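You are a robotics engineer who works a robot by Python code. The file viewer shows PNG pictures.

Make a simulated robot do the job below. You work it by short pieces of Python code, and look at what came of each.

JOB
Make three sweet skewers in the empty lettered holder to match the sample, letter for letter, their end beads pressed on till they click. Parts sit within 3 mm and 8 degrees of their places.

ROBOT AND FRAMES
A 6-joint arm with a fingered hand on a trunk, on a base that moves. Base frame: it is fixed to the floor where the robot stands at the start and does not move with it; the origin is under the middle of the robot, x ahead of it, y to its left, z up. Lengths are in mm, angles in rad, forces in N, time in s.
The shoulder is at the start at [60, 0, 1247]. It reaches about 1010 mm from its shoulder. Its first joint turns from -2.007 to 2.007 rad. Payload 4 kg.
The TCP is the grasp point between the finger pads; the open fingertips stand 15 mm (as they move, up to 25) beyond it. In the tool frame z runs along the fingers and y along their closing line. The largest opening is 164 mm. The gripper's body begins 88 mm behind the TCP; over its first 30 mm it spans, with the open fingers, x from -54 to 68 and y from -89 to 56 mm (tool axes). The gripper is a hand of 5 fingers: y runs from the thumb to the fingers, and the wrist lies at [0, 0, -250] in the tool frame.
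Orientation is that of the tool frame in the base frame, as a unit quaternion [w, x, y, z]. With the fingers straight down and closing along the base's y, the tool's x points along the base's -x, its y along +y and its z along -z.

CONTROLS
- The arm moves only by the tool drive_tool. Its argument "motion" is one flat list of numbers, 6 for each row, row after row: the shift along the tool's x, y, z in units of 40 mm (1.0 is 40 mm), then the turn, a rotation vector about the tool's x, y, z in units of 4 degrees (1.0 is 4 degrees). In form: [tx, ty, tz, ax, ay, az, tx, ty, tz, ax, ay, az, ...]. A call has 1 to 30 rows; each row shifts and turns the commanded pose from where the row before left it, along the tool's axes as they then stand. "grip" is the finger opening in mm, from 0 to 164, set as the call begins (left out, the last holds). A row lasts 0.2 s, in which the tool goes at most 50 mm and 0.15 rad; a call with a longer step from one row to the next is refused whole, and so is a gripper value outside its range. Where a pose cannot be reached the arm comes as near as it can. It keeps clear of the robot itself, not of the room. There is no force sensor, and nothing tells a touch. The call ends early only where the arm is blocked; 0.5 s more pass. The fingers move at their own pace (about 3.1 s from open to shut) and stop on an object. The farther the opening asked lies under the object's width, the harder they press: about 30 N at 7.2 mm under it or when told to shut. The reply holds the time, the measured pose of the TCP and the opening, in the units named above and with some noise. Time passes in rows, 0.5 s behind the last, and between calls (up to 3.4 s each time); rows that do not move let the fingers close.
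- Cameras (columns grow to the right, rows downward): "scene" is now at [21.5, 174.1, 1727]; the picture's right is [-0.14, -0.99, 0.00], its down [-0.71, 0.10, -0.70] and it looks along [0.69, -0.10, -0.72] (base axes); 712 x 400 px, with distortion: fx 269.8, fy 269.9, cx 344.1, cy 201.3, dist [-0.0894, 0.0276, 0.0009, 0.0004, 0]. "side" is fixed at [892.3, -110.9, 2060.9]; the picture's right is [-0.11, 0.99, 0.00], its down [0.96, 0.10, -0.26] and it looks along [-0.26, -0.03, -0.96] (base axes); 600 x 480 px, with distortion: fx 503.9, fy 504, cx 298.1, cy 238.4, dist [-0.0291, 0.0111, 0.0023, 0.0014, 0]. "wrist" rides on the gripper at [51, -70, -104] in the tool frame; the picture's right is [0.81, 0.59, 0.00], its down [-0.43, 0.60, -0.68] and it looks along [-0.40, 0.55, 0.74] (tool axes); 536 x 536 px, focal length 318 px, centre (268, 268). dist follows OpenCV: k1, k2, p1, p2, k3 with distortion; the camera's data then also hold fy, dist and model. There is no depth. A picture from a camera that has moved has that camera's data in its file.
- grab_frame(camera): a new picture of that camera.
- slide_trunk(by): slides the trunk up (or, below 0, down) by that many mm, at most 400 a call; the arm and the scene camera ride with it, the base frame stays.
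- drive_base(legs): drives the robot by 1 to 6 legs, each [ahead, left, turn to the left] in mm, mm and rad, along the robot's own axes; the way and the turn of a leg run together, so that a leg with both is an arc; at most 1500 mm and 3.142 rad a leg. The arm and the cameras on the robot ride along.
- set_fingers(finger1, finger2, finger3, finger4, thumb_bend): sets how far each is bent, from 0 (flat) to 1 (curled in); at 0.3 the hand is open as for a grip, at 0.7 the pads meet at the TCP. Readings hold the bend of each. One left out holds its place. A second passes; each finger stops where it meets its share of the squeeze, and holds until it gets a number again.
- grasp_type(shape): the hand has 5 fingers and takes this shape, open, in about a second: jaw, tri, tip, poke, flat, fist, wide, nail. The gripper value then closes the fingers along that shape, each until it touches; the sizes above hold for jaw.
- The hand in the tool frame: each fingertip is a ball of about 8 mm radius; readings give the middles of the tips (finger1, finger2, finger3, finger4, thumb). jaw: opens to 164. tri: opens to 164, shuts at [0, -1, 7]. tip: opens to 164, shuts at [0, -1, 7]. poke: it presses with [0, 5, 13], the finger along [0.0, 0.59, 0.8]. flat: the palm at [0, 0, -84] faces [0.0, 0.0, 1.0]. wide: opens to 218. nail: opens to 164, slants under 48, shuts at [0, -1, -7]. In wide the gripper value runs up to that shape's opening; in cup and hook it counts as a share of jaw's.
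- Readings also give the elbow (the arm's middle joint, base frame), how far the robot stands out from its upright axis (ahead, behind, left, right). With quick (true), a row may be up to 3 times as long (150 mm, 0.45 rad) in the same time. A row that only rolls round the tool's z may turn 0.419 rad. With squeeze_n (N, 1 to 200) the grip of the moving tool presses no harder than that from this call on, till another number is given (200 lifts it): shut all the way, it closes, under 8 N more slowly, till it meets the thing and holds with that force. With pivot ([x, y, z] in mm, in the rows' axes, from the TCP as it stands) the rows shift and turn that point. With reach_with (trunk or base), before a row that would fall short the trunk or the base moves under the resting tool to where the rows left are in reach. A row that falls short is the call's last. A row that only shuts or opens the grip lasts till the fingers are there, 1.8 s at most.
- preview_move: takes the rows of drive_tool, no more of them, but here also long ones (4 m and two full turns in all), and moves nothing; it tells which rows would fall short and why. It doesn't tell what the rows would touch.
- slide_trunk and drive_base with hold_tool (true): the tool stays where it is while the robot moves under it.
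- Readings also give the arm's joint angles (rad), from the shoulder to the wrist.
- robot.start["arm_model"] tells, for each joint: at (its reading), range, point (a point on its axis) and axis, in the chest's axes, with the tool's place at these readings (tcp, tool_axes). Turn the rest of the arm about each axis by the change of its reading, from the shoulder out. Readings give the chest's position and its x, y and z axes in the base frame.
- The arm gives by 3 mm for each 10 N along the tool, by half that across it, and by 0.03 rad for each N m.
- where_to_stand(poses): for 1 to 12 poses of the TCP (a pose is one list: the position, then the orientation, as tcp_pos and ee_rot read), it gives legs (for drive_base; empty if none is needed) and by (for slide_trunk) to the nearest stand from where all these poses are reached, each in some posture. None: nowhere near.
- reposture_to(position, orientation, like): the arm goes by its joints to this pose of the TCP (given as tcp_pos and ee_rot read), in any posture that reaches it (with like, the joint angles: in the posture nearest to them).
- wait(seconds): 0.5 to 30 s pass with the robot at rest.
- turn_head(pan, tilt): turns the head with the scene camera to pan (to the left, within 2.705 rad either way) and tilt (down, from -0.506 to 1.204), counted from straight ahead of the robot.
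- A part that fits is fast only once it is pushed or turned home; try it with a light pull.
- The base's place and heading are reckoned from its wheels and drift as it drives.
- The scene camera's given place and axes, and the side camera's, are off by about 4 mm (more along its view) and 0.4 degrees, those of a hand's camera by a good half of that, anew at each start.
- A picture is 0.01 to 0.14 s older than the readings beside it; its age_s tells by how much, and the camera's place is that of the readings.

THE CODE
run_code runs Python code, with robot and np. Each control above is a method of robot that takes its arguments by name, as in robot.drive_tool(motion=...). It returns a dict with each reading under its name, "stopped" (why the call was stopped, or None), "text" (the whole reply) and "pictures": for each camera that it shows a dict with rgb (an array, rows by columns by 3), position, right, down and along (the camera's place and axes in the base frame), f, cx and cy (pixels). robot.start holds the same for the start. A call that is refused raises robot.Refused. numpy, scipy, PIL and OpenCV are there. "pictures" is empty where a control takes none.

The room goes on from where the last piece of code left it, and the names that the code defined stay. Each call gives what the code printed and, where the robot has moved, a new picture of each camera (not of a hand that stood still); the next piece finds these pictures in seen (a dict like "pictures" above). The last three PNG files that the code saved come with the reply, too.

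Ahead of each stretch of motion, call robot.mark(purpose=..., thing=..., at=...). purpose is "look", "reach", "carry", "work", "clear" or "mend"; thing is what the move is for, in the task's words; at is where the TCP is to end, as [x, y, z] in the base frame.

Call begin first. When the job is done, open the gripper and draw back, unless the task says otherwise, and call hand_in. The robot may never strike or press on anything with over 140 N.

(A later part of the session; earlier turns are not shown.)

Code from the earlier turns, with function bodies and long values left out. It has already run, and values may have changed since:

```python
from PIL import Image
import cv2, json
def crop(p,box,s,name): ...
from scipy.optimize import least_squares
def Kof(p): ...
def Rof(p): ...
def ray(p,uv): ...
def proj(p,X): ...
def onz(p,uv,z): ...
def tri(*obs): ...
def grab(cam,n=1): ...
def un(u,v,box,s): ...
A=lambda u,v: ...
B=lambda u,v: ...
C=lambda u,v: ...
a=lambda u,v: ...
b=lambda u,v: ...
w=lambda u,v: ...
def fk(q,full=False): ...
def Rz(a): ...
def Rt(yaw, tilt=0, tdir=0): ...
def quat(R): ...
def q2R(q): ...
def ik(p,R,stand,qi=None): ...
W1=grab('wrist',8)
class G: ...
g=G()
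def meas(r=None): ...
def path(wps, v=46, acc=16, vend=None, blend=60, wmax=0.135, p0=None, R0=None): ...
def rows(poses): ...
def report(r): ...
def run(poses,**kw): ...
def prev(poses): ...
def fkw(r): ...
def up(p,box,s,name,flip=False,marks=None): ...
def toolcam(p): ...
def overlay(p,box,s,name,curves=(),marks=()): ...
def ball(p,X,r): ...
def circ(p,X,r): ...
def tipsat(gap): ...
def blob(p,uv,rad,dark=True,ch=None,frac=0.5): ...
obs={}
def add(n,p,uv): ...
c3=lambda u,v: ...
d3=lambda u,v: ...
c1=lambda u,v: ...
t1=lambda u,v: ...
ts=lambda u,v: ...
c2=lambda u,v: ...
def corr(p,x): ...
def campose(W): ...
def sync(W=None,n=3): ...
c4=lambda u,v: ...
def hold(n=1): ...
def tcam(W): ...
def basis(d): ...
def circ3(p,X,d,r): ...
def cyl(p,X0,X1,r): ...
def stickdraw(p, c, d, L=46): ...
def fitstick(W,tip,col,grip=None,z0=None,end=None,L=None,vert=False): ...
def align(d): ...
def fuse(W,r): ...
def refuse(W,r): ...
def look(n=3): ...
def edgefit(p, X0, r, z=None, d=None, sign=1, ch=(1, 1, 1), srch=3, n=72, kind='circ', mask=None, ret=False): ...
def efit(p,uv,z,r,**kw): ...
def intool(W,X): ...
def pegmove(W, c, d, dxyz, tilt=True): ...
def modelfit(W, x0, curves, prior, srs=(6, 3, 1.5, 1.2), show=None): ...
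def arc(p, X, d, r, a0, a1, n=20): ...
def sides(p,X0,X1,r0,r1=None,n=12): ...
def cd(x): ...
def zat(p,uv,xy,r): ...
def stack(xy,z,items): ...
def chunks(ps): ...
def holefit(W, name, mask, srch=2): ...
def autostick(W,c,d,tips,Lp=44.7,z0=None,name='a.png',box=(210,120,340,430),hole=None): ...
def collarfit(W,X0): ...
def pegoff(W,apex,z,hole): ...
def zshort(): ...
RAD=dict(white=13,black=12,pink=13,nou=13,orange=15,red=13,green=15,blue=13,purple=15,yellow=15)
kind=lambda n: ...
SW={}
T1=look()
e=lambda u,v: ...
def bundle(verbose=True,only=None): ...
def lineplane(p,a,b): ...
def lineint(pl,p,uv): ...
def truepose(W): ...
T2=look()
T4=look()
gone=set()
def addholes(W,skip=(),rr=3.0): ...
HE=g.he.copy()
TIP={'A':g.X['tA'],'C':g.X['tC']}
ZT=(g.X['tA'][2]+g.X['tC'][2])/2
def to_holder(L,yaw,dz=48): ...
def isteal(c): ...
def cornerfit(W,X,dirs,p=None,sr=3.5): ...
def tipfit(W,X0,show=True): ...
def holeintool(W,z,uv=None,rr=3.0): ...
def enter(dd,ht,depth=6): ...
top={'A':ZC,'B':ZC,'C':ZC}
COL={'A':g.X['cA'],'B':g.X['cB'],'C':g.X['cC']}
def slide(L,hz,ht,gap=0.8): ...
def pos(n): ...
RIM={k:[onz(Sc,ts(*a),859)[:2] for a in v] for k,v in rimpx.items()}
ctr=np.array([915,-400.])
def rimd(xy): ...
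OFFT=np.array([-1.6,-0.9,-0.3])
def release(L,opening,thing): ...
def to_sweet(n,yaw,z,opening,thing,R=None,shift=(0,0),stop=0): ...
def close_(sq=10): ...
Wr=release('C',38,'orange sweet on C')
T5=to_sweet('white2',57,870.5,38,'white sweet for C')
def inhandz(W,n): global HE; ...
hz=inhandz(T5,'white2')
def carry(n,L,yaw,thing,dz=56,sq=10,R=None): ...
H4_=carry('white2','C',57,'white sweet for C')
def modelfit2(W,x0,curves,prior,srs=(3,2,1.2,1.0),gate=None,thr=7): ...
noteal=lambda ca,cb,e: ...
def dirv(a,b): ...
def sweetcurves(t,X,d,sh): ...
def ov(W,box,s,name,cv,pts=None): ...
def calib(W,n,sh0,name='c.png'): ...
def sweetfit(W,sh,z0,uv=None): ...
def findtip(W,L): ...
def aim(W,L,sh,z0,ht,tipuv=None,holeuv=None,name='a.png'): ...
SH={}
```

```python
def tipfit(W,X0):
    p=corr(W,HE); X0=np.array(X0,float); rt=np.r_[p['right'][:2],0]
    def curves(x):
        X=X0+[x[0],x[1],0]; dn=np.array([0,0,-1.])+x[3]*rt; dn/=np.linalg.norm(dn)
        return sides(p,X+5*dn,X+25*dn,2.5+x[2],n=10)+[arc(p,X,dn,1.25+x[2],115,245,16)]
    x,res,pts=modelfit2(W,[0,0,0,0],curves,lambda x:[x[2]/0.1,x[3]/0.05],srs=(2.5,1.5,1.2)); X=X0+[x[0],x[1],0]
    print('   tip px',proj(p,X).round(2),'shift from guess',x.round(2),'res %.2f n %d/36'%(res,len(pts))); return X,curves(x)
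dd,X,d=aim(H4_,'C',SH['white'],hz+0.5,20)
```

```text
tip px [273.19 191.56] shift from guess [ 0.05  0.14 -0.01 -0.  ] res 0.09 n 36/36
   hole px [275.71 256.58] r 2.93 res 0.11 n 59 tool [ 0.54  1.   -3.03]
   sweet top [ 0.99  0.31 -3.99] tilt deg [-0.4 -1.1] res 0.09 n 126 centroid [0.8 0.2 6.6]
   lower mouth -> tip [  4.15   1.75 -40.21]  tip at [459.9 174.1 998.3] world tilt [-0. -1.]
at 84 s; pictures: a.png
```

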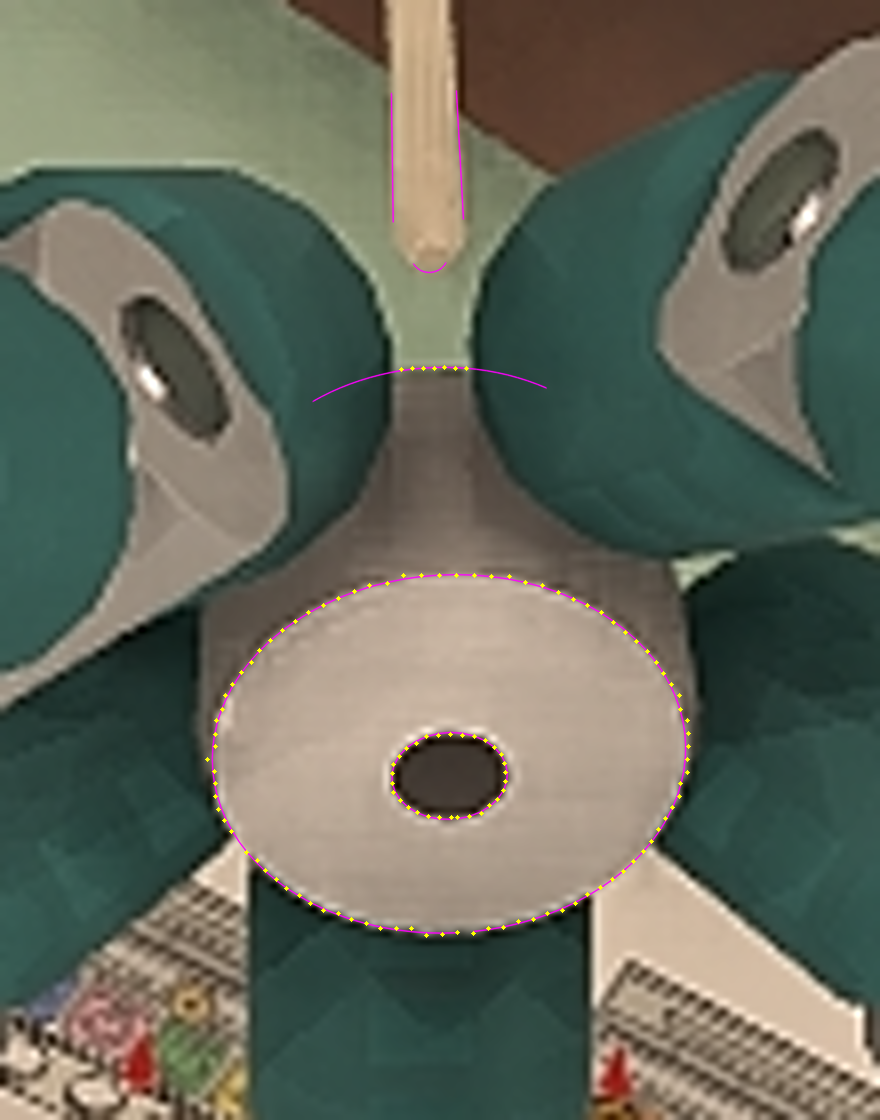

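```python
def thread(L,dd,X,ht,W,depth=6,sh=None):
    tipnow=W['tp']+W['tR']@X+dd; tp=g.cp+np.r_[dd[:2],0]; zz=dd[2]-depth; off=W['tp']-g.cp
    u0=proj(tcam(W),X)
    r=run(path([(tp+[0,0,max(-16,zz+20)],None,10),(tp+[0,0,zz],None)],v=22,acc=10,vend=3.5))
    W2_=look(); zs=g.p[2]-g.cp[2]; h,_=holeintool(W2_,X[2],u0); sft=np.linalg.norm(h-X)
    print('   short by %.1f, sweet shifted %.1f'%(zs,sft))
    if zs>1.0 or sft>1.3: up(W2_,(220,160,330,300),8,'b.png'); print('NOT ENTERED?'); return None
    return down(L,tipnow,X,ht)
def down(L,tipnow,X,ht,gap=0.8):
    axis=COL[L][:2]+(tipnow[:2]-COL[L][:2])*0.3
    dxy=(axis-tipnow[:2])*(ZT-top[L])/93
    z=top[L]+ht+X[2]+gap+0.8
    r=run(path([(np.r_[g.cp[:2]+dxy,z],None)],v=26,acc=12,vend=6))
    W=look(); print('   seated; short by %.1f'%(g.p[2]-g.cp[2])); top[L]+=ht; up(W,(200,150,350,470),3.5,'b.png'); return W
Wd=thread('C',dd,X,20,H4_)
```

```text
t 85.7 stop None tcp [ 461.7  173.8 1007.6] err [-1.16  -0.13  -1.146] rot err deg [ 0.077 -0.142 -0.102] gap 20.9 q [-0.756, 0.487, 0.0, 1.944, -0.003, 0.705, 0.264] chest z 1245.9
  tips [[18.6, -6.3, 6.6], [10.7, 15.3, 6.5], [-9.9, 14.7, 5.9], [-15.1, -5.0, 6.6], [-0.7, -17.4, 5.7]]
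  cam-derived tcp [ 462.57  173.19 1008.79] minus cmd [-0.29 -0.74  0.05] rot [ 0.15 -0.22 -0.13]
   hole px [275.54 256.68] r 2.90 res 0.10 n 59 tool [ 0.91  0.32 -3.99]
   short by -0.5, sweet shifted 0.1
t 87.3 stop None tcp [461.  172.8 931.6] err [-0.878  0.028 -0.913] rot err deg [ 0.077 -0.142 -0.102] gap 21.0 q [-0.756, 0.646, 0.0, 1.936, -0.002, 0.555, 0.264] chest z 1245.9
  tips [[18.6, -6.3, 6.6], [10.7, 15.3, 6.5], [-9.9, 14.7, 5.9], [-15.1, -5.0, 6.6], [-0.7, -17.4, 5.7]]
  cam-derived tcp [460.78 171.89 932.89] minus cmd [-1.1  -0.88  0.38] rot [ 0.02 -0.2  -0.05]
   seated; short by -0.3
at 87 s; pictures: scene, wrist, side, b.png
```

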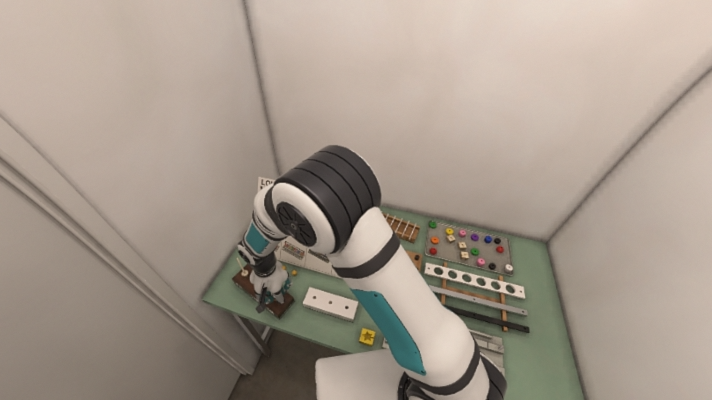

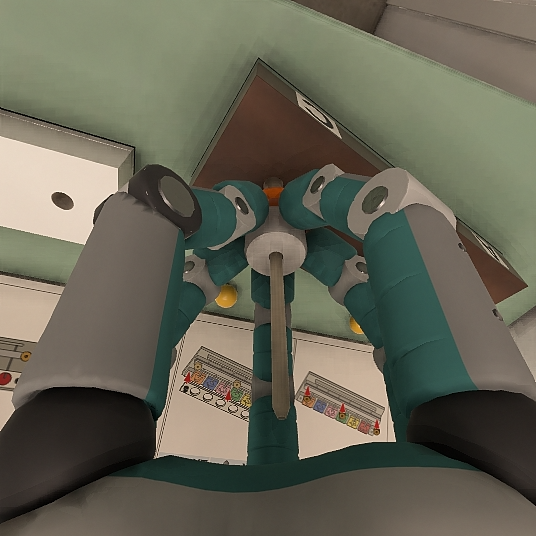

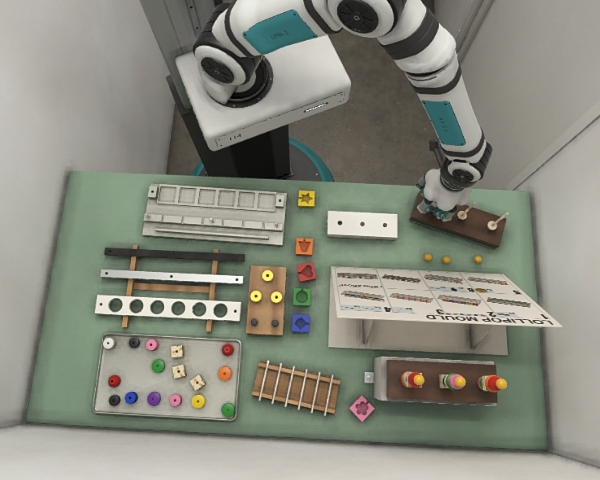

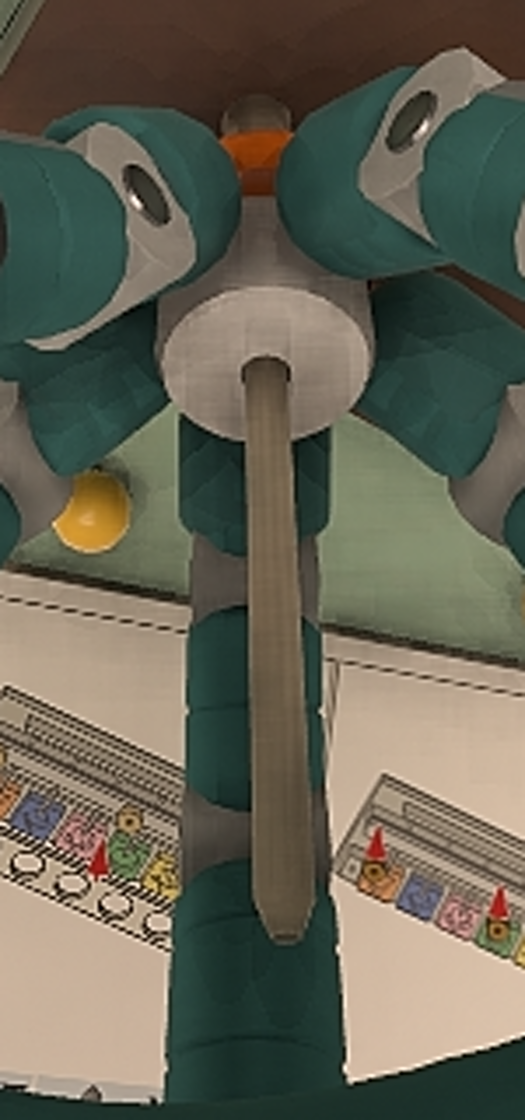

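```python
def rimedge(W,key,rng_,z=859):
    p=g.cams[id(W)]; a_,b_=RIM[key]; t=(b_-a_)/np.linalg.norm(b_-a_); n_=np.array([t[1],-t[0]]); n_*=-np.sign((ctr-a_)@n_)
    im=cv2.GaussianBlur(W['rgb'].astype(np.float32),(0,0),0.6); gr_=(im[...,1]-im[...,0])/(im.sum(2)/3+5); out=[]
    for s_ in rng_:
        o=np.arange(-8,14,0.05); q=proj(p,np.c_[a_+s_*t+np.outer(o,n_),np.full(len(o),z)])
        if q.min()<2 or q.max()>533: continue
        v=cv2.remap(gr_,q[:,:1].astype(np.float32),q[:,1:].astype(np.float32),cv2.INTER_LINEAR)[:,0]; c=cv2.remap(im,q[:,:1].astype(np.float32),q[:,1:].astype(np.float32),cv2.INTER_LINEAR)[:,0]
        if isteal(c).any(): continue
        lo,hi=np.median(v[:60]),np.median(v[-60:])
        if not(-0.25<lo<0.0 and 0.04<hi<0.25): continue
        k=np.nonzero(v<(lo+hi)/2)[0][-1]; X=np.r_[a_+s_*t+o[k]*n_,z]; cs=(p['position'][:2]-a_)@n_
        out.append((s_,o[k],cs,p['position'][2]))
    return np.array(out)
rimobs={}
for key,L0,L1 in [('n',-60,215),('f',-60,200),('r',-10,130),('l',-5,130)]:
    for nm,W in [('T1',T1),('T2',T2),('T4',T4),('T5',T5),('W1',W1)]:
        o=rimedge(W,key,np.arange(L0,L1,3.))
        if len(o)>3:
            print(key,nm,len(o),'s range',o[:,0].min(),o[:,0].max(),'outer offset at z859 %.1f +- %.1f'%(np.median(o[:,1]),o[:,1].std()),'cam offset %.0f height %.0f'%(o[0,2],o[0,3]-859)); rimobs.setdefault(key,[]).append(o)
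def f(x):
    res=[]
    for i,key in enumerate('nfrl'):
        for o in rimobs.get(key,[]):
            dv=np.c_[o[:,1]-o[:,2],859-o[:,3]]; dv/=np.linalg.norm(dv,axis=1)[:,None]; nn=np.c_[-dv[:,1],dv[:,0]]
            cen=np.c_[x[2+2*i]+x[3+2*i]*(o[:,0]-80),np.full(len(o),x[0])]
            res.append(((np.c_[o[:,1],np.full(len(o),859.)]-cen)*nn).sum(1)-x[1])
    return np.r_[np.concatenate(res)/0.4,x[2::2]/1.0,x[3::2]/0.004]
s=least_squares(f,np.r_[858,1.5,np.zeros(8)],loss='soft_l1'); print(s.x, np.median(np.abs(s.fun))*.4)
up(T5,(0,0,360,200),4,'a.png')
```

```text
n T1 42 s range 87.0 213.0 outer offset at z859 0.8 +- 3.4 cam offset 37 height 187
n T2 34 s range 90.0 213.0 outer offset at z859 1.2 +- 3.5 cam offset 33 height 113
n T4 38 s range 96.0 213.0 outer offset at z859 0.7 +- 3.0 cam offset 34 height 157
n T5 17 s range 3.0 51.0 outer offset at z859 -0.2 +- 0.3 cam offset 9 height 113
n W1 72 s range -18.0 213.0 outer offset at z859 0.7 +- 0.6 cam offset 156 height 417
f T1 22 s range -18.0 177.0 outer offset at z859 1.7 +- 0.2 cam offset -215 height 187
f T4 27 s range 6.0 186.0 outer offset at z859 1.1 +- 0.2 cam offset -212 height 157
r T5 26 s range 5.0 80.0 outer offset at z859 3.3 +- 2.5 cam offset -58 height 113
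l T1 8 s range 43.0 115.0 outer offset at z859 1.2 +- 0.2 cam offset -113 height 187
l T2 13 s range 79.0 115.0 outer offset at z859 0.4 +- 0.2 cam offset -108 height 113
l T4 5 s range 103.0 115.0 outer offset at z859 0.6 +- 0.2 cam offset -108 height 157
l W1 40 s range -5.0 112.0 outer offset at z859 1.0 +- 0.4 cam offset -266 height 417
[857.643   0.899  -0.704   0.005   1.702   0.      4.941   0.037   0.691
  -0.007] 0.21774032831650214
at 87 s; pictures: a.png
```

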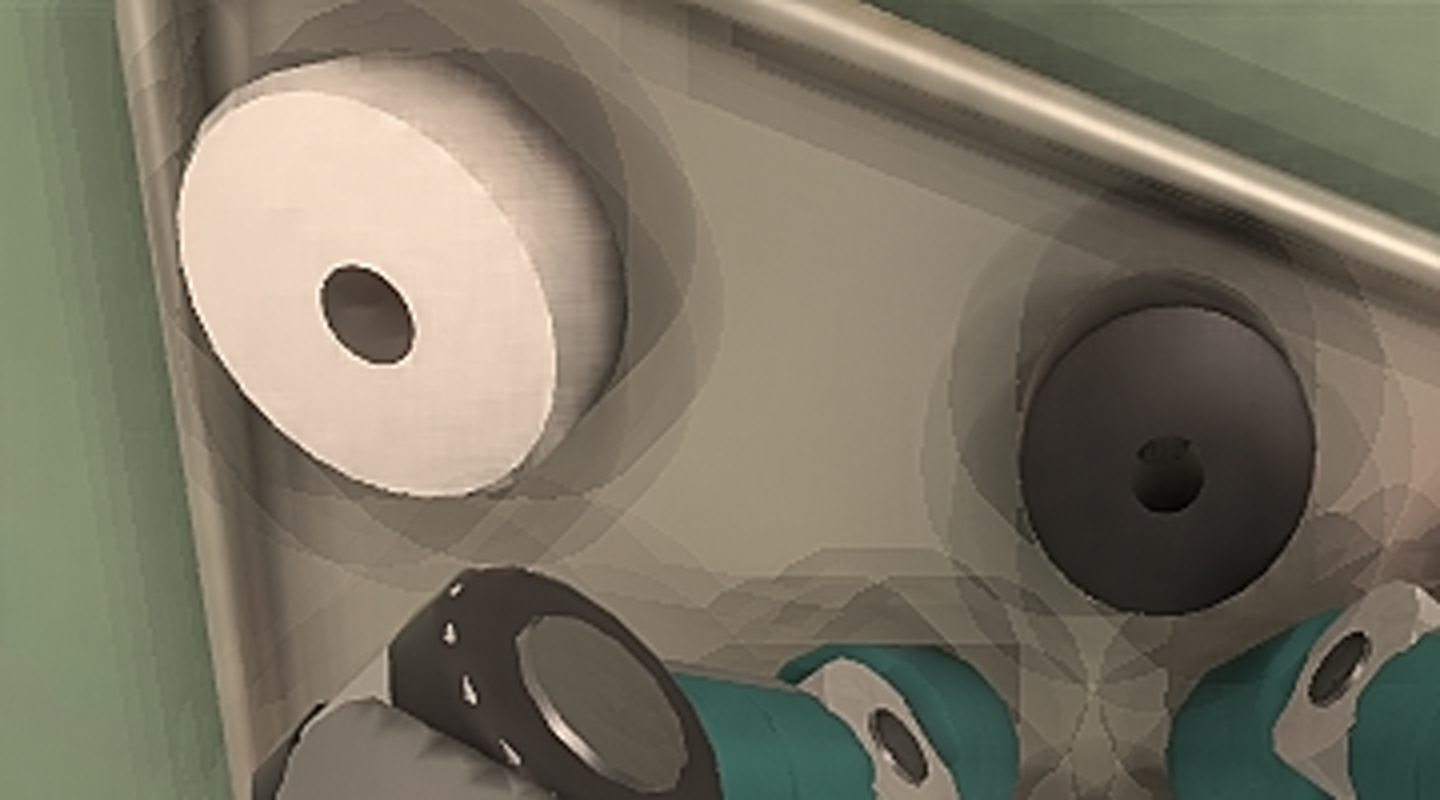

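```python
RAD.update(white=12.5,pink=12.5,blue=12.5,red=13,black=12)
RIMZ=859.0
def rimnormals():
    out={}
    for k,(a_,b_) in RIM.items():
        t=(b_-a_)/np.linalg.norm(b_-a_); n_=np.array([t[1],-t[0]]); out[k]=n_*np.sign((ctr-a_)@n_)
    return out
RN=rimnormals()
def fingers(p,R,opening):
    r=opening/2+8; out=[]
    for a in np.radians([72,144,216,288,0]):
        u=np.array([np.sin(a),-np.cos(a),0])
        out+=[(p+R@(u*r+[0,0,6.5]),8.4),(p+R@(u*(r+4)+[0,0,-3]),9.7),(p+R@(u*(r+10)+[0,0,-14]),10.5)]
    return out
NOUA={}
def clear_rim(p,R,opening):
    m=1e9
    for c_,rad in fingers(p,R,opening):
        d_=rimd(c_[:2]).min(); hd=max(d_-2.5,-1.5-d_,0); m=min(m,np.hypot(hd,max(c_[2]-RIMZ,0))-rad)
    return m
def clear_sweets(p,R,opening,me):
    m=(1e9,None)
    for n in SW:
        if n==me or n in gone: continue
        X=pos(n); rr=RAD[kind(n)] if kind(n)!='nou' else 17
        if np.linalg.norm(X[:2]-p[:2])>90: continue
        for c_,rad in fingers(p,R,opening):
            v=np.hypot(max(np.linalg.norm(c_[:2]-X[:2])-rr,0),max(c_[2]-X[2],0))-rad
            if v<m[0]: m=(round(v,1),n)
    return m
def rake_path(n,R,opening,zg,shift,margin=1.0,k=6):
    X=pos(n); out=[]
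    for s_ in np.linspace(0,1,k):
        xy=X[:2]+s_*np.array(shift); z=zg
        while clear_rim(np.r_[xy,z],R,opening)<margin: z+=0.25
        out.append(np.r_[xy,z])
    return out
for yaw in (27,33,39,45,51):
    R=Rt(yaw); ps_=rake_path('black1',R,31,868.6,11*RN['n']); print(yaw,[round(p[2],1) for p in ps_],min(clear_sweets(p,R,31,'black1') for p in ps_))
```

```text
27 [np.float64(875.1), np.float64(875.1), np.float64(875.1), np.float64(874.6), np.float64(873.4), np.float64(871.4)] (np.float64(2.4), 'pink1')
33 [np.float64(875.1), np.float64(875.1), np.float64(874.8), np.float64(874.1), np.float64(872.6), np.float64(869.4)] (np.float64(0.3), 'pink1')
39 [np.float64(875.1), np.float64(874.8), np.float64(874.4), np.float64(873.1), np.float64(870.8), np.float64(868.6)] (np.float64(-1.4), 'pink1')
45 [np.float64(875.1), np.float64(875.1), np.float64(874.8), np.float64(874.1), np.float64(872.4), np.float64(869.1)] (np.float64(-2.6), 'pink1')
51 [np.float64(875.1), np.float64(875.1), np.float64(874.8), np.float64(874.4), np.float64(873.4), np.float64(871.1)] (np.float64(-3.1), 'pink1')
at 87 s; pictures: none, as the robot has not moved
```

```python
ZG=dict(white=871.5,pink=871.5,black=868.8,green=868.6,orange=868.6,red=868.8,nou=870.5)
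def plan(n,opening=None,yaws=range(15,100,3),shifts=None,zg=None,show=3):
    opening=opening or 2*RAD[kind(n)]+9; zg=zg or ZG[kind(n)]; X=pos(n); res=[]
    near=[k for k,dv in zip(RIM,rimd(X[:2])) if dv<opening/2+20]
    u=sum((RN[k] for k in near),np.zeros(2))
    for yaw in yaws:
        R=Rt(yaw)
        for sh in (shifts or ([0,4,8,11,14] if near else [0])):
            ps_=rake_path(n,R,opening,zg,sh*u,k=4 if sh else 1)
            cs=min(clear_sweets(p,R,opening,n) for p in ps_)
            res.append((min(cs[0],3)-1.5*(ps_[-1][2]-zg)-0.15*sh-0.01*abs(yaw-57),yaw,sh,float(round(ps_[-1][2]-zg,1)),float(cs[0]),cs[1]))
    res.sort(key=lambda t:-t[0]); print(n,near,opening,[t[1:] for t in res[:show]]); return res[0],u,opening
for n in ['pink1','green1','orange2','red1','red2','pink2','white1','black2','green2']: plan(n)
plan('nou1',44);plan('nou2',44);plan('nou3',44)
```

```text
pink1 ['n'] 34.0 [(27, 11, 0.0, 0.5, 'green1'), (99, 11, 0.0, 0.5, 'green1'), (30, 8, 1.2, 1.1, 'black1')]
green1 [] 39 [(69, 0, 0.0, 2.2, 'pink1'), (66, 0, 0.0, 2.0, 'nou2'), (63, 0, 0.0, 1.1, 'nou2')]
orange2 ['l'] 39 [(30, 4, 0.0, 3.9, 'nou3'), (27, 4, 0.0, 4.6, 'nou3'), (24, 4, 0.0, 4.9, 'red1')]
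red1 ['n', 'l'] 35 [(90, 11, 0.5, 2.6, 'orange2'), (18, 11, 0.5, 2.6, 'orange2'), (21, 11, 0.0, 1.4, 'orange2')]
red2 [] 35 [(75, 0, 0.0, 3.4, 'black2'), (78, 0, 0.0, 4.4, 'blue'), (81, 0, 0.0, 3.8, 'blue')]
pink2 ['f'] 34.0 [(45, 0, 0.0, 3.3, 'yellow'), (69, 0, 0.0, 3.1, 'yellow'), (42, 0, 0.0, 3.9, 'yellow')]
white1 ['n', 'r'] 34.0 [(57, 14, 0.0, 4.1, 'black1'), (54, 14, 0.0, 5.1, 'black1'), (60, 14, 0.0, 3.2, 'black1')]
black2 ['f'] 33 [(36, 0, 6.2, 0.9, 'red2'), (39, 0, 6.2, 0.3, 'blue'), (33, 0, 6.2, -0.2, 'red2')]
green2 ['f', 'l'] 39 [(51, 0, 5.2, 24.6, 'yellow'), (90, 14, 3.8, 4.7, 'yellow'), (18, 14, 3.8, 4.7, 'yellow')]
nou1 ['n'] 44 [(21, 4, 0.2, -2.8, 'nou2'), (93, 4, 0.2, -2.8, 'nou2'), (90, 0, 4.0, 1.5, 'nou2')]
nou2 [] 44 [(57, 0, 0.0, -1.8, 'nou3'), (60, 0, 0.0, -3.2, 'nou1'), (54, 0, 0.0, -3.3, 'nou3')]
nou3 [] 44 [(90, 0, 0.0, -3.3, 'nou2'), (18, 0, 0.0, -3.3, 'nou2'), (87, 0, 0.0, -4.6, 'nou2')]
at 87 s; pictures: none, as the robot has not moved
```

```python
best,u,op=plan('pink1',33,zg=875.2,shifts=[0])
OFFT=np.array([-1.9,-1.3,-0.7])
Wr=release('C',36,'white sweet on C')
T6=to_sweet('pink1',best[1],875.2+best[3],33,'pink sweet for A')
addholes(T6); hz=inhandz(T6,'pink1'); SH['pink']=calib(T6,'pink1',SH['white']); up(Wr,(170,90,380,300),4,'b.png')
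```

```text
pink1 ['n'] 33 [(51, 0, 0.0, 3.1, 'green1'), (63, 0, 0.0, 3.0, 'green1'), (48, 0, 0.0, 3.4, 'green1')]
t 89.8 stop None tcp [ 460.9  172.7 1033.7] err [-0.978 -0.072 -0.3  ] rot err deg [ 0.155 -0.285 -0.102] gap 36.2 q [-0.757, 0.435, 0.0, 1.948, -0.003, 0.754, 0.265] chest z 1245.8
  tips [[25.2, -8.2, 6.4], [14.1, 21.3, 7.7], [-14.6, 20.2, 6.4], [-24.8, -7.9, 6.1], [-0.3, -25.8, 7.3]]
  cam-derived tcp [ 460.99  172.38 1033.77] minus cmd [-0.89 -0.39 -0.23] rot [ 0.14 -0.28  0.  ]
t 94.5 stop None tcp [ 858.9 -454.1  876.4] err [-0.721 -2.796  0.5  ] rot err deg [ 0.108 -0.038 -0.261] gap 32.7 q [0.777, 0.911, 0.0, 1.607, 0.002, 0.62, -1.166] chest z 1246.5
  tips [[23.5, -7.5, 5.6], [13.8, 19.8, 5.3], [-14.2, 19.1, 7.6], [-23.3, -8.3, 6.3], [0.0, -24.0, 7.1]]
  cam-derived tcp [ 857.55 -454.09  876.32] minus cmd [-2.07 -2.79  0.42] rot [-0.01 -0.23 -0.22]
   holes ['white1', 'pink1', 'blue', 'pink2']
   in tool [1.4 1.  2.7] top z 873.3  tcp-cmd [-1.3 -3.   0.1]
   shape [ 2.91 12.14  0.88 12.44 18.62  0.04 -0.03] res 0.10 n 140
at 95 s; pictures: scene, wrist, side, c.png, b.png
```

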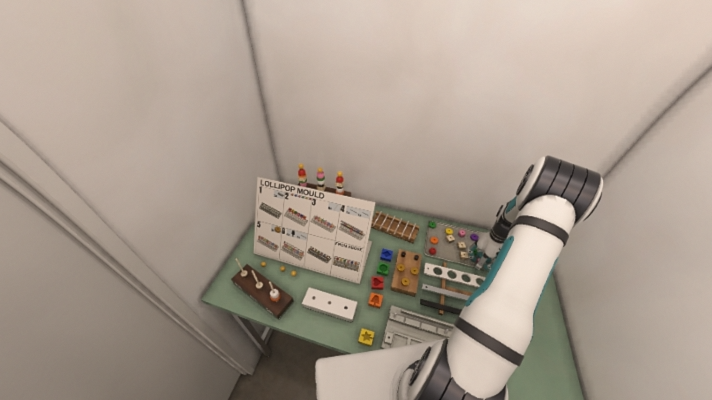

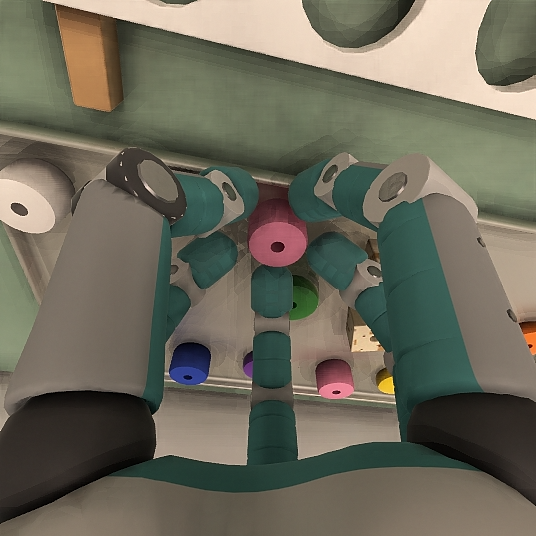

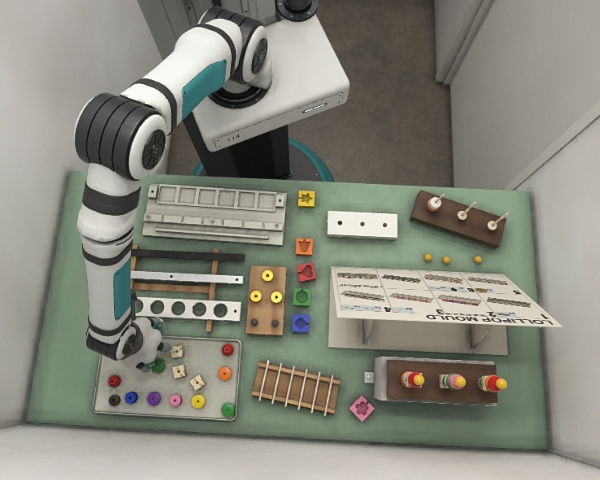

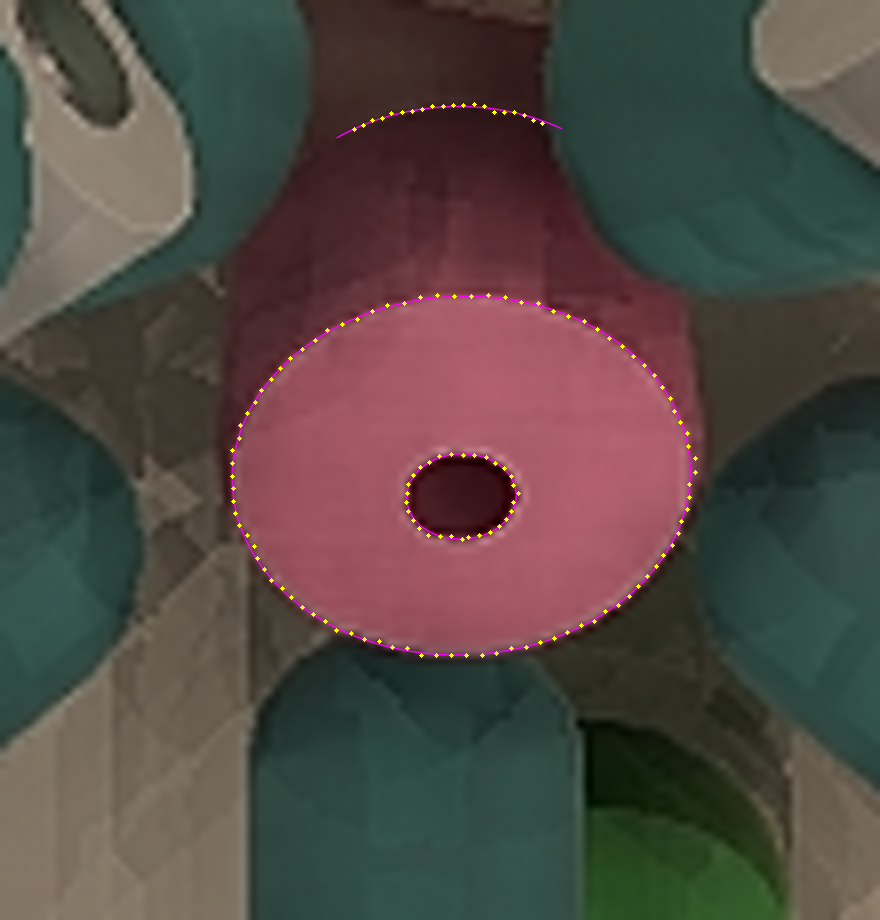

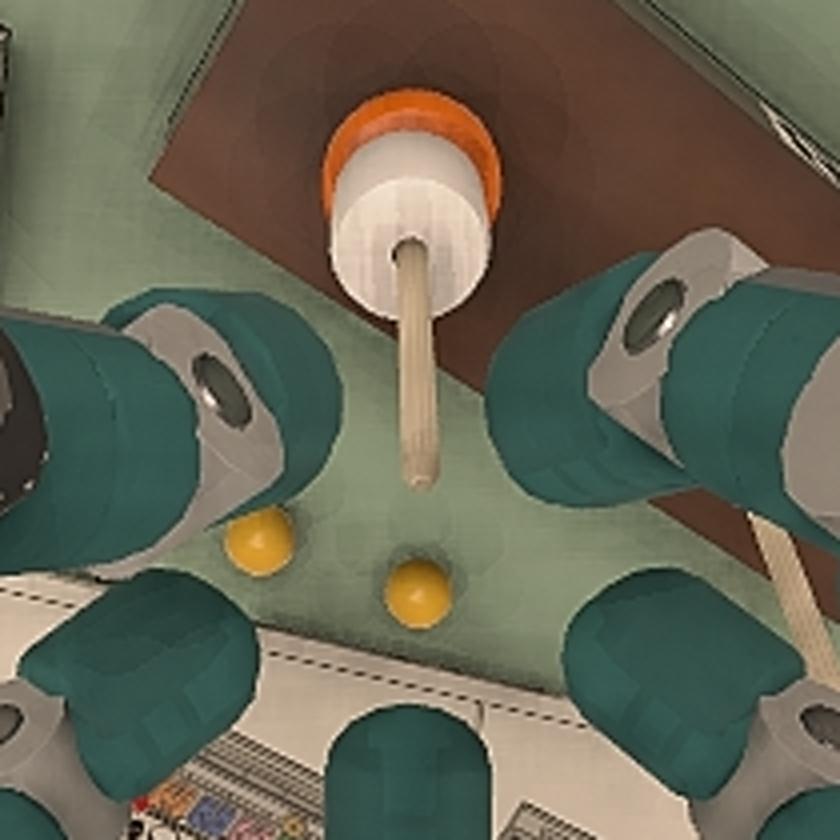

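```python
Hh=carry('pink1','A',57,'pink sweet for A',dz=60)
dd,X,d=aim(Hh,'A',SH['pink'],hz,20)
```

```text
t 96.6 stop None tcp [ 857.4 -451.8  875.7] err [-2.221 -0.496 -0.2  ] rot err deg [ 0.108 -0.038 -0.261] gap 21.7 q [0.775, 0.909, 0.0, 1.614, 0.002, 0.614, -1.164] chest z 1246.5
  tips [[18.4, -6.1, 6.3], [11.1, 16.0, 6.0], [-10.8, 13.9, 6.0], [-16.7, -6.1, 5.4], [0.8, -17.4, 5.9]]
  cam-derived tcp [ 857.11 -452.16  875.  ] minus cmd [-2.51 -0.86 -0.9 ] rot [ 0.04 -0.19 -0.26]
t 102.5 stop None tcp [ 494.4  317.9 1057.8] err [ 0.261  0.071 -1.154] rot err deg [ 0.297 -0.208 -0.245] gap 22.5 q [-0.778, 0.749, 0.0, 1.347, -0.003, 1.038, 0.288] chest z 1246.5
  tips [[18.4, -6.1, 6.3], [11.3, 14.8, 6.2], [-10.1, 13.8, 5.2], [-15.5, -5.5, 5.9], [0.8, -17.4, 5.9]]
  cam-derived tcp [ 492.84  318.04 1057.04] minus cmd [-1.3   0.21 -1.91] rot [ 0.21 -0.3  -0.18]
   tip px [271.34 180.48] shift from guess [-0.02  0.19 -0.09  0.01] res 0.07 n 36/36
   hole px [274.57 249.02] r 2.99 res 0.10 n 59 tool [-0.17  1.37  2.7 ]
   sweet top [0.57 0.28 1.12] tilt deg [-0.1 -0.6] res 0.13 n 129 centroid [ 1.  -0.1  5.9]
   lower mouth -> tip [ -0.38  -0.85 -38.39]  tip at [492.9 317.6 997.9] world tilt [ 0.  -0.3]
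at 103 s; pictures: scene, wrist, side, a.png
```

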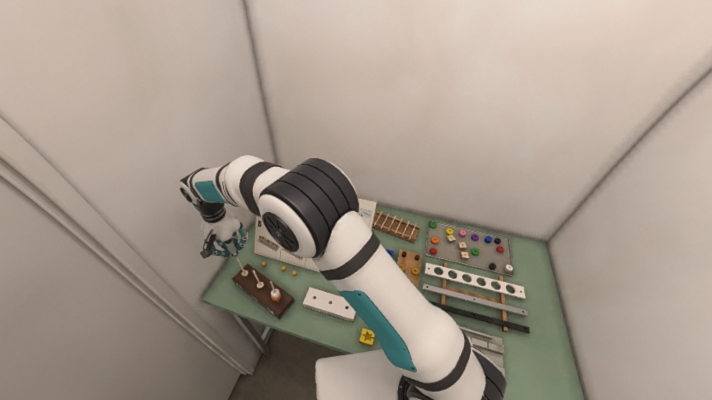

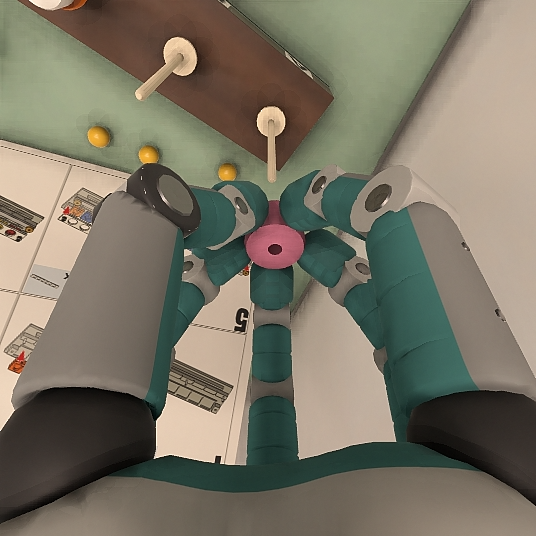

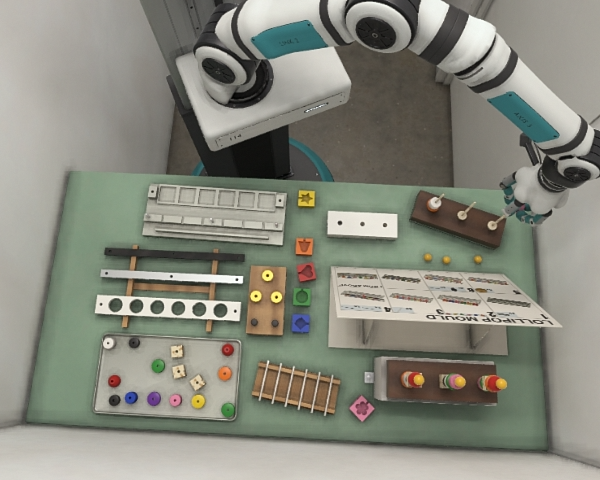

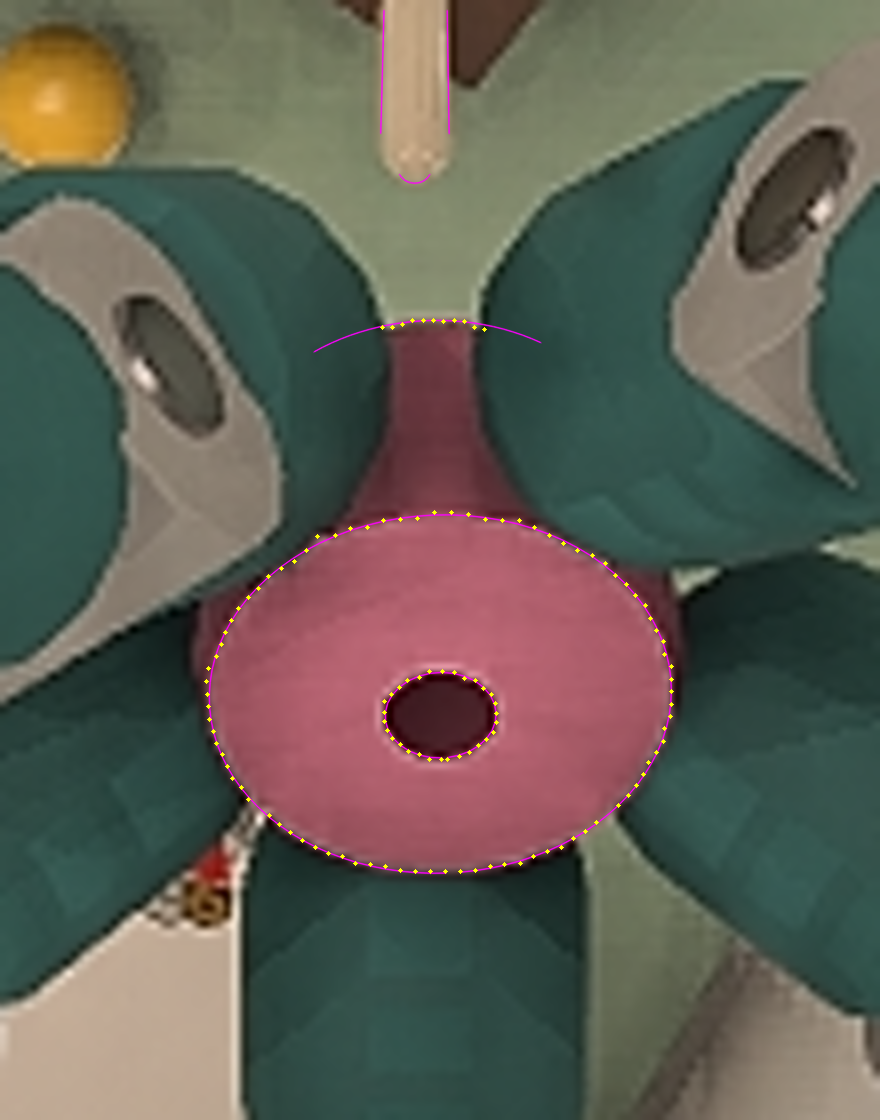

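```python
Wd=thread('A',dd,X,20,Hh); assert Wd is not None
best,u,op=plan('green1',39)
Wr=release('A',39,'pink sweet on A')
T7=to_sweet('green1',best[1],868.8,39,'green sweet for A')
addholes(T7)
if not any(p is T7 for p,_ in obs['green1']): add('green1',T7,efit(T7,proj(corr(T7,HE),pos('green1')),863,3.0))
hz=inhandz(T7,'green1'); SH['green']=calib(T7,'green1',[2.9,14.6,1.3,15,9]); up(Wr,(170,90,380,300),4,'b.png')
```

```text
t 104.0 stop None tcp [ 493.1  316.2 1013.4] err [-0.654 -0.777 -1.162] rot err deg [ 0.187 -0.175 -0.245] gap 21.6 q [-0.778, 0.81, 0.0, 1.361, -0.003, 0.963, 0.288] chest z 1246.5
  tips [[18.4, -6.1, 6.3], [11.3, 14.8, 6.2], [-11.7, 13.9, 6.3], [-15.5, -5.5, 5.9], [0.8, -17.4, 5.9]]
  cam-derived tcp [ 493.04  317.6  1014.16] minus cmd [-0.72  0.62 -0.4 ] rot [ 0.15 -0.27 -0.28]
   hole px [274.34 248.65] r 2.93 res 0.08 n 59 tool [0.59 0.07 1.12]
   short by -0.8, sweet shifted 0.2
t 105.8 stop None tcp [493.9 317.  926.6] err [ 0.158 -0.291 -1.02 ] rot err deg [ 0.187 -0.175 -0.245] gap 21.6 q [-0.778, 0.955, 0.0, 1.347, -0.003, 0.834, 0.29] chest z 1246.5
  tips [[18.4, -6.1, 6.3], [11.3, 14.8, 6.2], [-9.6, 13.5, 6.1], [-16.4, -5.5, 5.9], [0.8, -17.4, 5.9]]
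  cam-derived tcp [492.7  317.49 926.59] minus cmd [-1.04  0.2  -1.03] rot [ 0.1  -0.24 -0.14]
   seated; short by -1.0
green1 [] 39 [(69, 0, 0.0, 3.0, 'nou2'), (72, 0, 0.0, 3.7, 'nou1'), (75, 0, 0.0, 2.6, 'nou1')]
t 108.4 stop None tcp [ 494.4  318.2 1033.3] err [ 0.658  0.909 -0.7  ] rot err deg [ 0.297 -0.208 -0.245] gap 40.9 q [-0.778, 0.784, 0.0, 1.356, -0.003, 0.995, 0.288] chest z 1246.4
  tips [[26.2, -7.7, 6.5], [16.7, 23.4, 5.7], [-16.5, 22.0, 6.4], [-25.7, -9.1, 6.0], [0.4, -27.8, 6.1]]
  cam-derived tcp [ 493.37  316.89 1033.24] minus cmd [-0.37 -0.4  -0.76] rot [ 0.15 -0.26 -0.2 ]
t 113.9 stop None tcp [ 903.8 -435.8  868.7] err [-1.478 -2.919 -0.8  ] rot err deg [ 0.113 -0.021 -0.317] gap 40.9 q [0.728, 1.004, 0.0, 1.435, 0.0, 0.702, -1.429] chest z 1247.0
  tips [[25.5, -8.2, 5.9], [16.7, 23.4, 5.7], [-16.5, 22.0, 6.4], [-25.7, -9.1, 6.0], [0.4, -27.8, 6.1]]
  cam-derived tcp [ 903.05 -435.43  869.31] minus cmd [-2.23 -2.55 -0.19] rot [-0.02 -0.02 -0.18]
   holes ['purple', 'yellow']
   efit [281.83 244.97] r 2.94 res 0.10 n 59
   in tool [2.7 2.6 4.5] top z 864.5  tcp-cmd [-1.5 -3.  -0.4]
   shape [ 2.86 14.31  0.97 14.96  7.52  0.05  0.02] res 0.11 n 133
at 114 s; pictures: scene, wrist, side, c.png, b.png
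```

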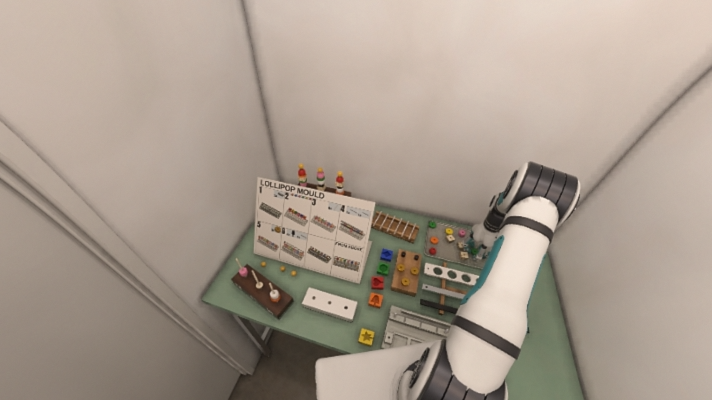

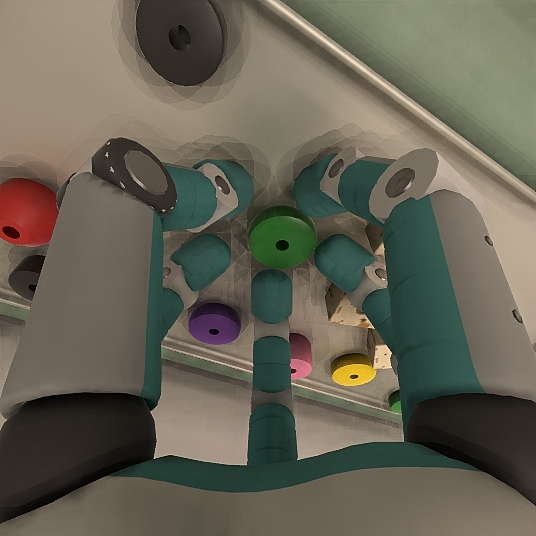

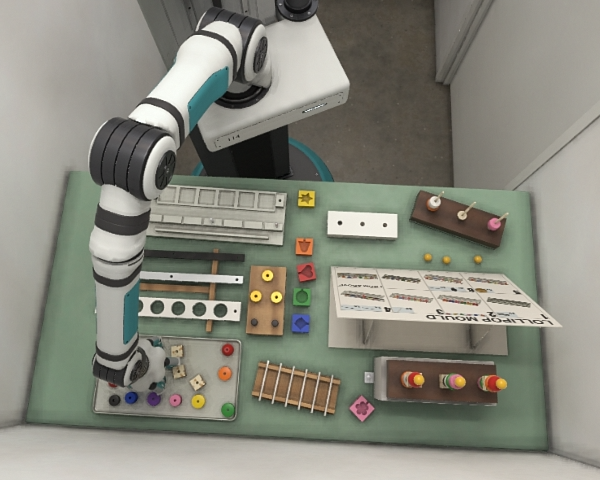

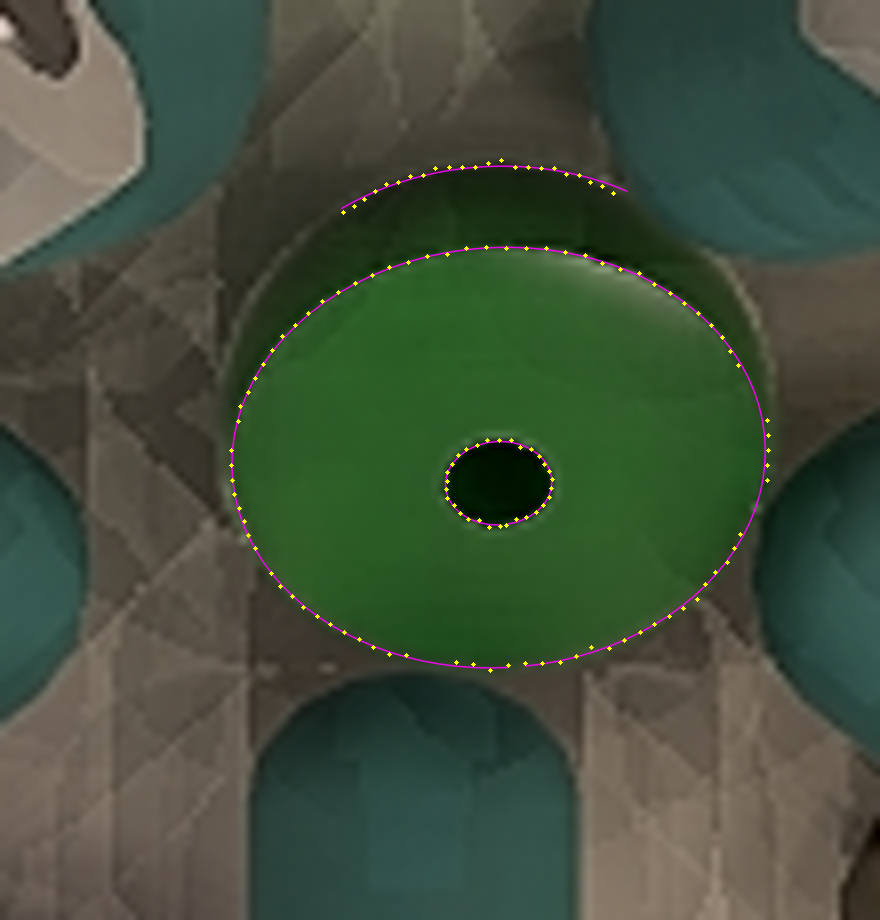

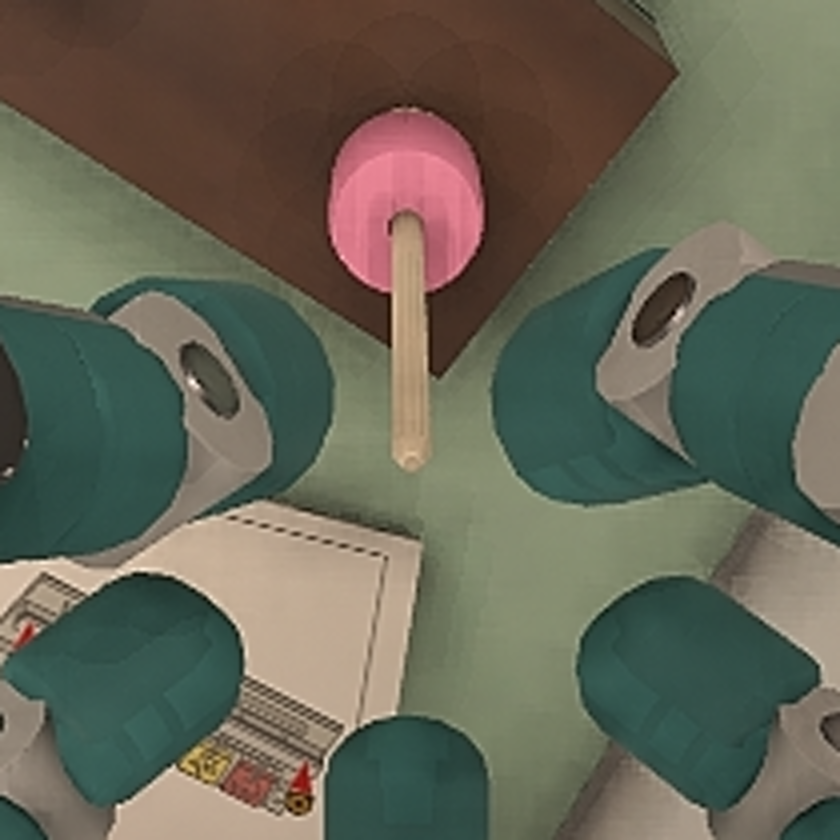

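```python
ZTOP=dict(white=873.1,pink=873.1,green=862.9,orange=862.9,nou=870.7,black=865.2,red=872.7)
def pregrasp(W,n,sh0,uv=None):
    global HE
    addholes(W,skip=[n]); p=corr(W,HE); zt=ZTOP[kind(n)]
    o=efit(W,proj(p,np.r_[pos(n)[:2],zt]) if uv is None else uv,zt,3.0,srch=4)
    bundle(verbose=False); HE=g.he.copy()
    cm=g.cams.get(id(W))
    if cm is None: cm=g.cams[id(W)]=corr(W,HE)
    obs[n]=[a for a in obs[n] if a[0] is not W]
    g.X[n]=onz(cm,o,zt); h=intool(W,g.X[n]); print('   in tool',h.round(1),' tcp-cmd',(truepose(W)[0]-g.cp).round(1))
    sh=calib(W,n,sh0) if sh0 is not None else None
    return h,sh
obs['green1']=obs['green1'][:1]
cm=g.cams[id(T7)]; g.X['green1']=onz(cm,(281.83,244.97),862.9); h=intool(T7,g.X['green1']); print(h); SH['green']=calib(T7,'green1',[2.9,14.6,1.3,15,8])
def carry(n,L,yaw,thing,dz=56,sq=10,R=None,shift=(0,0)):
    tp=g.cp+np.r_[shift,0]
    r=run([(tp,g.cR)]*2 if np.any(shift) else hold(2),grip=0,squeeze_n=sq); gone.add(n); g.Wc=look()
    if np.any(shift): r=run(hold(1)) if g.r['finger_gap']>2*RAD[kind(n)]+0.5 else g.r
    robot.mark(purpose='carry',thing=thing,at=[float(TIP[L][0]),float(TIP[L][1]),float(top[L]+18)])
    p=g.cp; T=TIP[L]+[1.0,0,0]; T[2]=ZT+dz+0.8
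    ps=path([(p+[0,0,30],g.cR,15),(np.r_[p[:2]+[-15,5],950],None,45),((700,-210,1015),None,110),((545,-40,T[2]),None,110),(T,Rt(yaw) if R is None else R)],v=48,acc=11,vend=14)
    r=run(ps); return look()
sft=(g.X['green1']-(g.cp+[-2,-0.8,0]))[:2]; print(sft)
Hh=carry('green1','A',57,'green sweet for A',dz=52,shift=sft)
dd,X,d=aim(Hh,'A',SH['green'],h[2],10)
```

```text
[2.1   3.702 6.18 ]
   shape [ 2.89 14.54  0.98 14.95  8.04 -0.    0.  ] res 0.11 n 133
[-0.076  2.057]
t 114.8 stop None tcp [ 904.  -432.   871.3] err [-1.202 -1.176  1.8  ] rot err deg [-0.021 -0.113 -0.317] gap 26.4 q [0.723, 0.998, 0.0, 1.442, 0.0, 0.698, -1.426] chest z 1247.0
  tips [[21.4, -7.3, 5.9], [13.1, 19.2, 7.5], [-12.3, 18.3, 6.4], [-20.2, -7.2, 6.3], [0.0, -21.2, 6.9]]
  cam-derived tcp [ 903.44 -432.52  871.04] minus cmd [-1.76 -1.7   1.54] rot [-0.06 -0.23 -0.21]
t 120.1 stop None tcp [ 493.3  318.2 1051. ] err [-0.839  0.371  0.046] rot err deg [-0.098 -0.33  -0.355] gap 26.0 q [-0.778, 0.761, 0.0, 1.344, -0.007, 1.033, 0.291] chest z 1246.0
  tips [[19.3, -5.1, 6.1], [12.1, 16.9, 5.6], [-12.1, 16.0, 6.9], [-18.2, -7.2, 5.3], [-0.4, -18.9, 6.6]]
  cam-derived tcp [ 494.83  318.25 1051.24] minus cmd [0.69 0.42 0.29] rot [-0.02 -0.39 -0.23]
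   tip px [271.99 184.57] shift from guess [0.09 0.03 0.03 0.01] res 0.11 n 36/36
   hole px [274.62 241.48] r 2.90 res 0.10 n 59 tool [0.66 0.3  6.18]
   sweet top [0.6  0.4  6.35] tilt deg [ 0.6 -0.6] res 0.11 n 78 centroid [0.1 0.3 6.1]
   lower mouth -> tip [ -1.53  -1.52 -36.29]  tip at [492.2 317.3 998.5] world tilt [-0.5 -0.2]
at 120 s; pictures: scene, wrist, side, c.png, a.png
```

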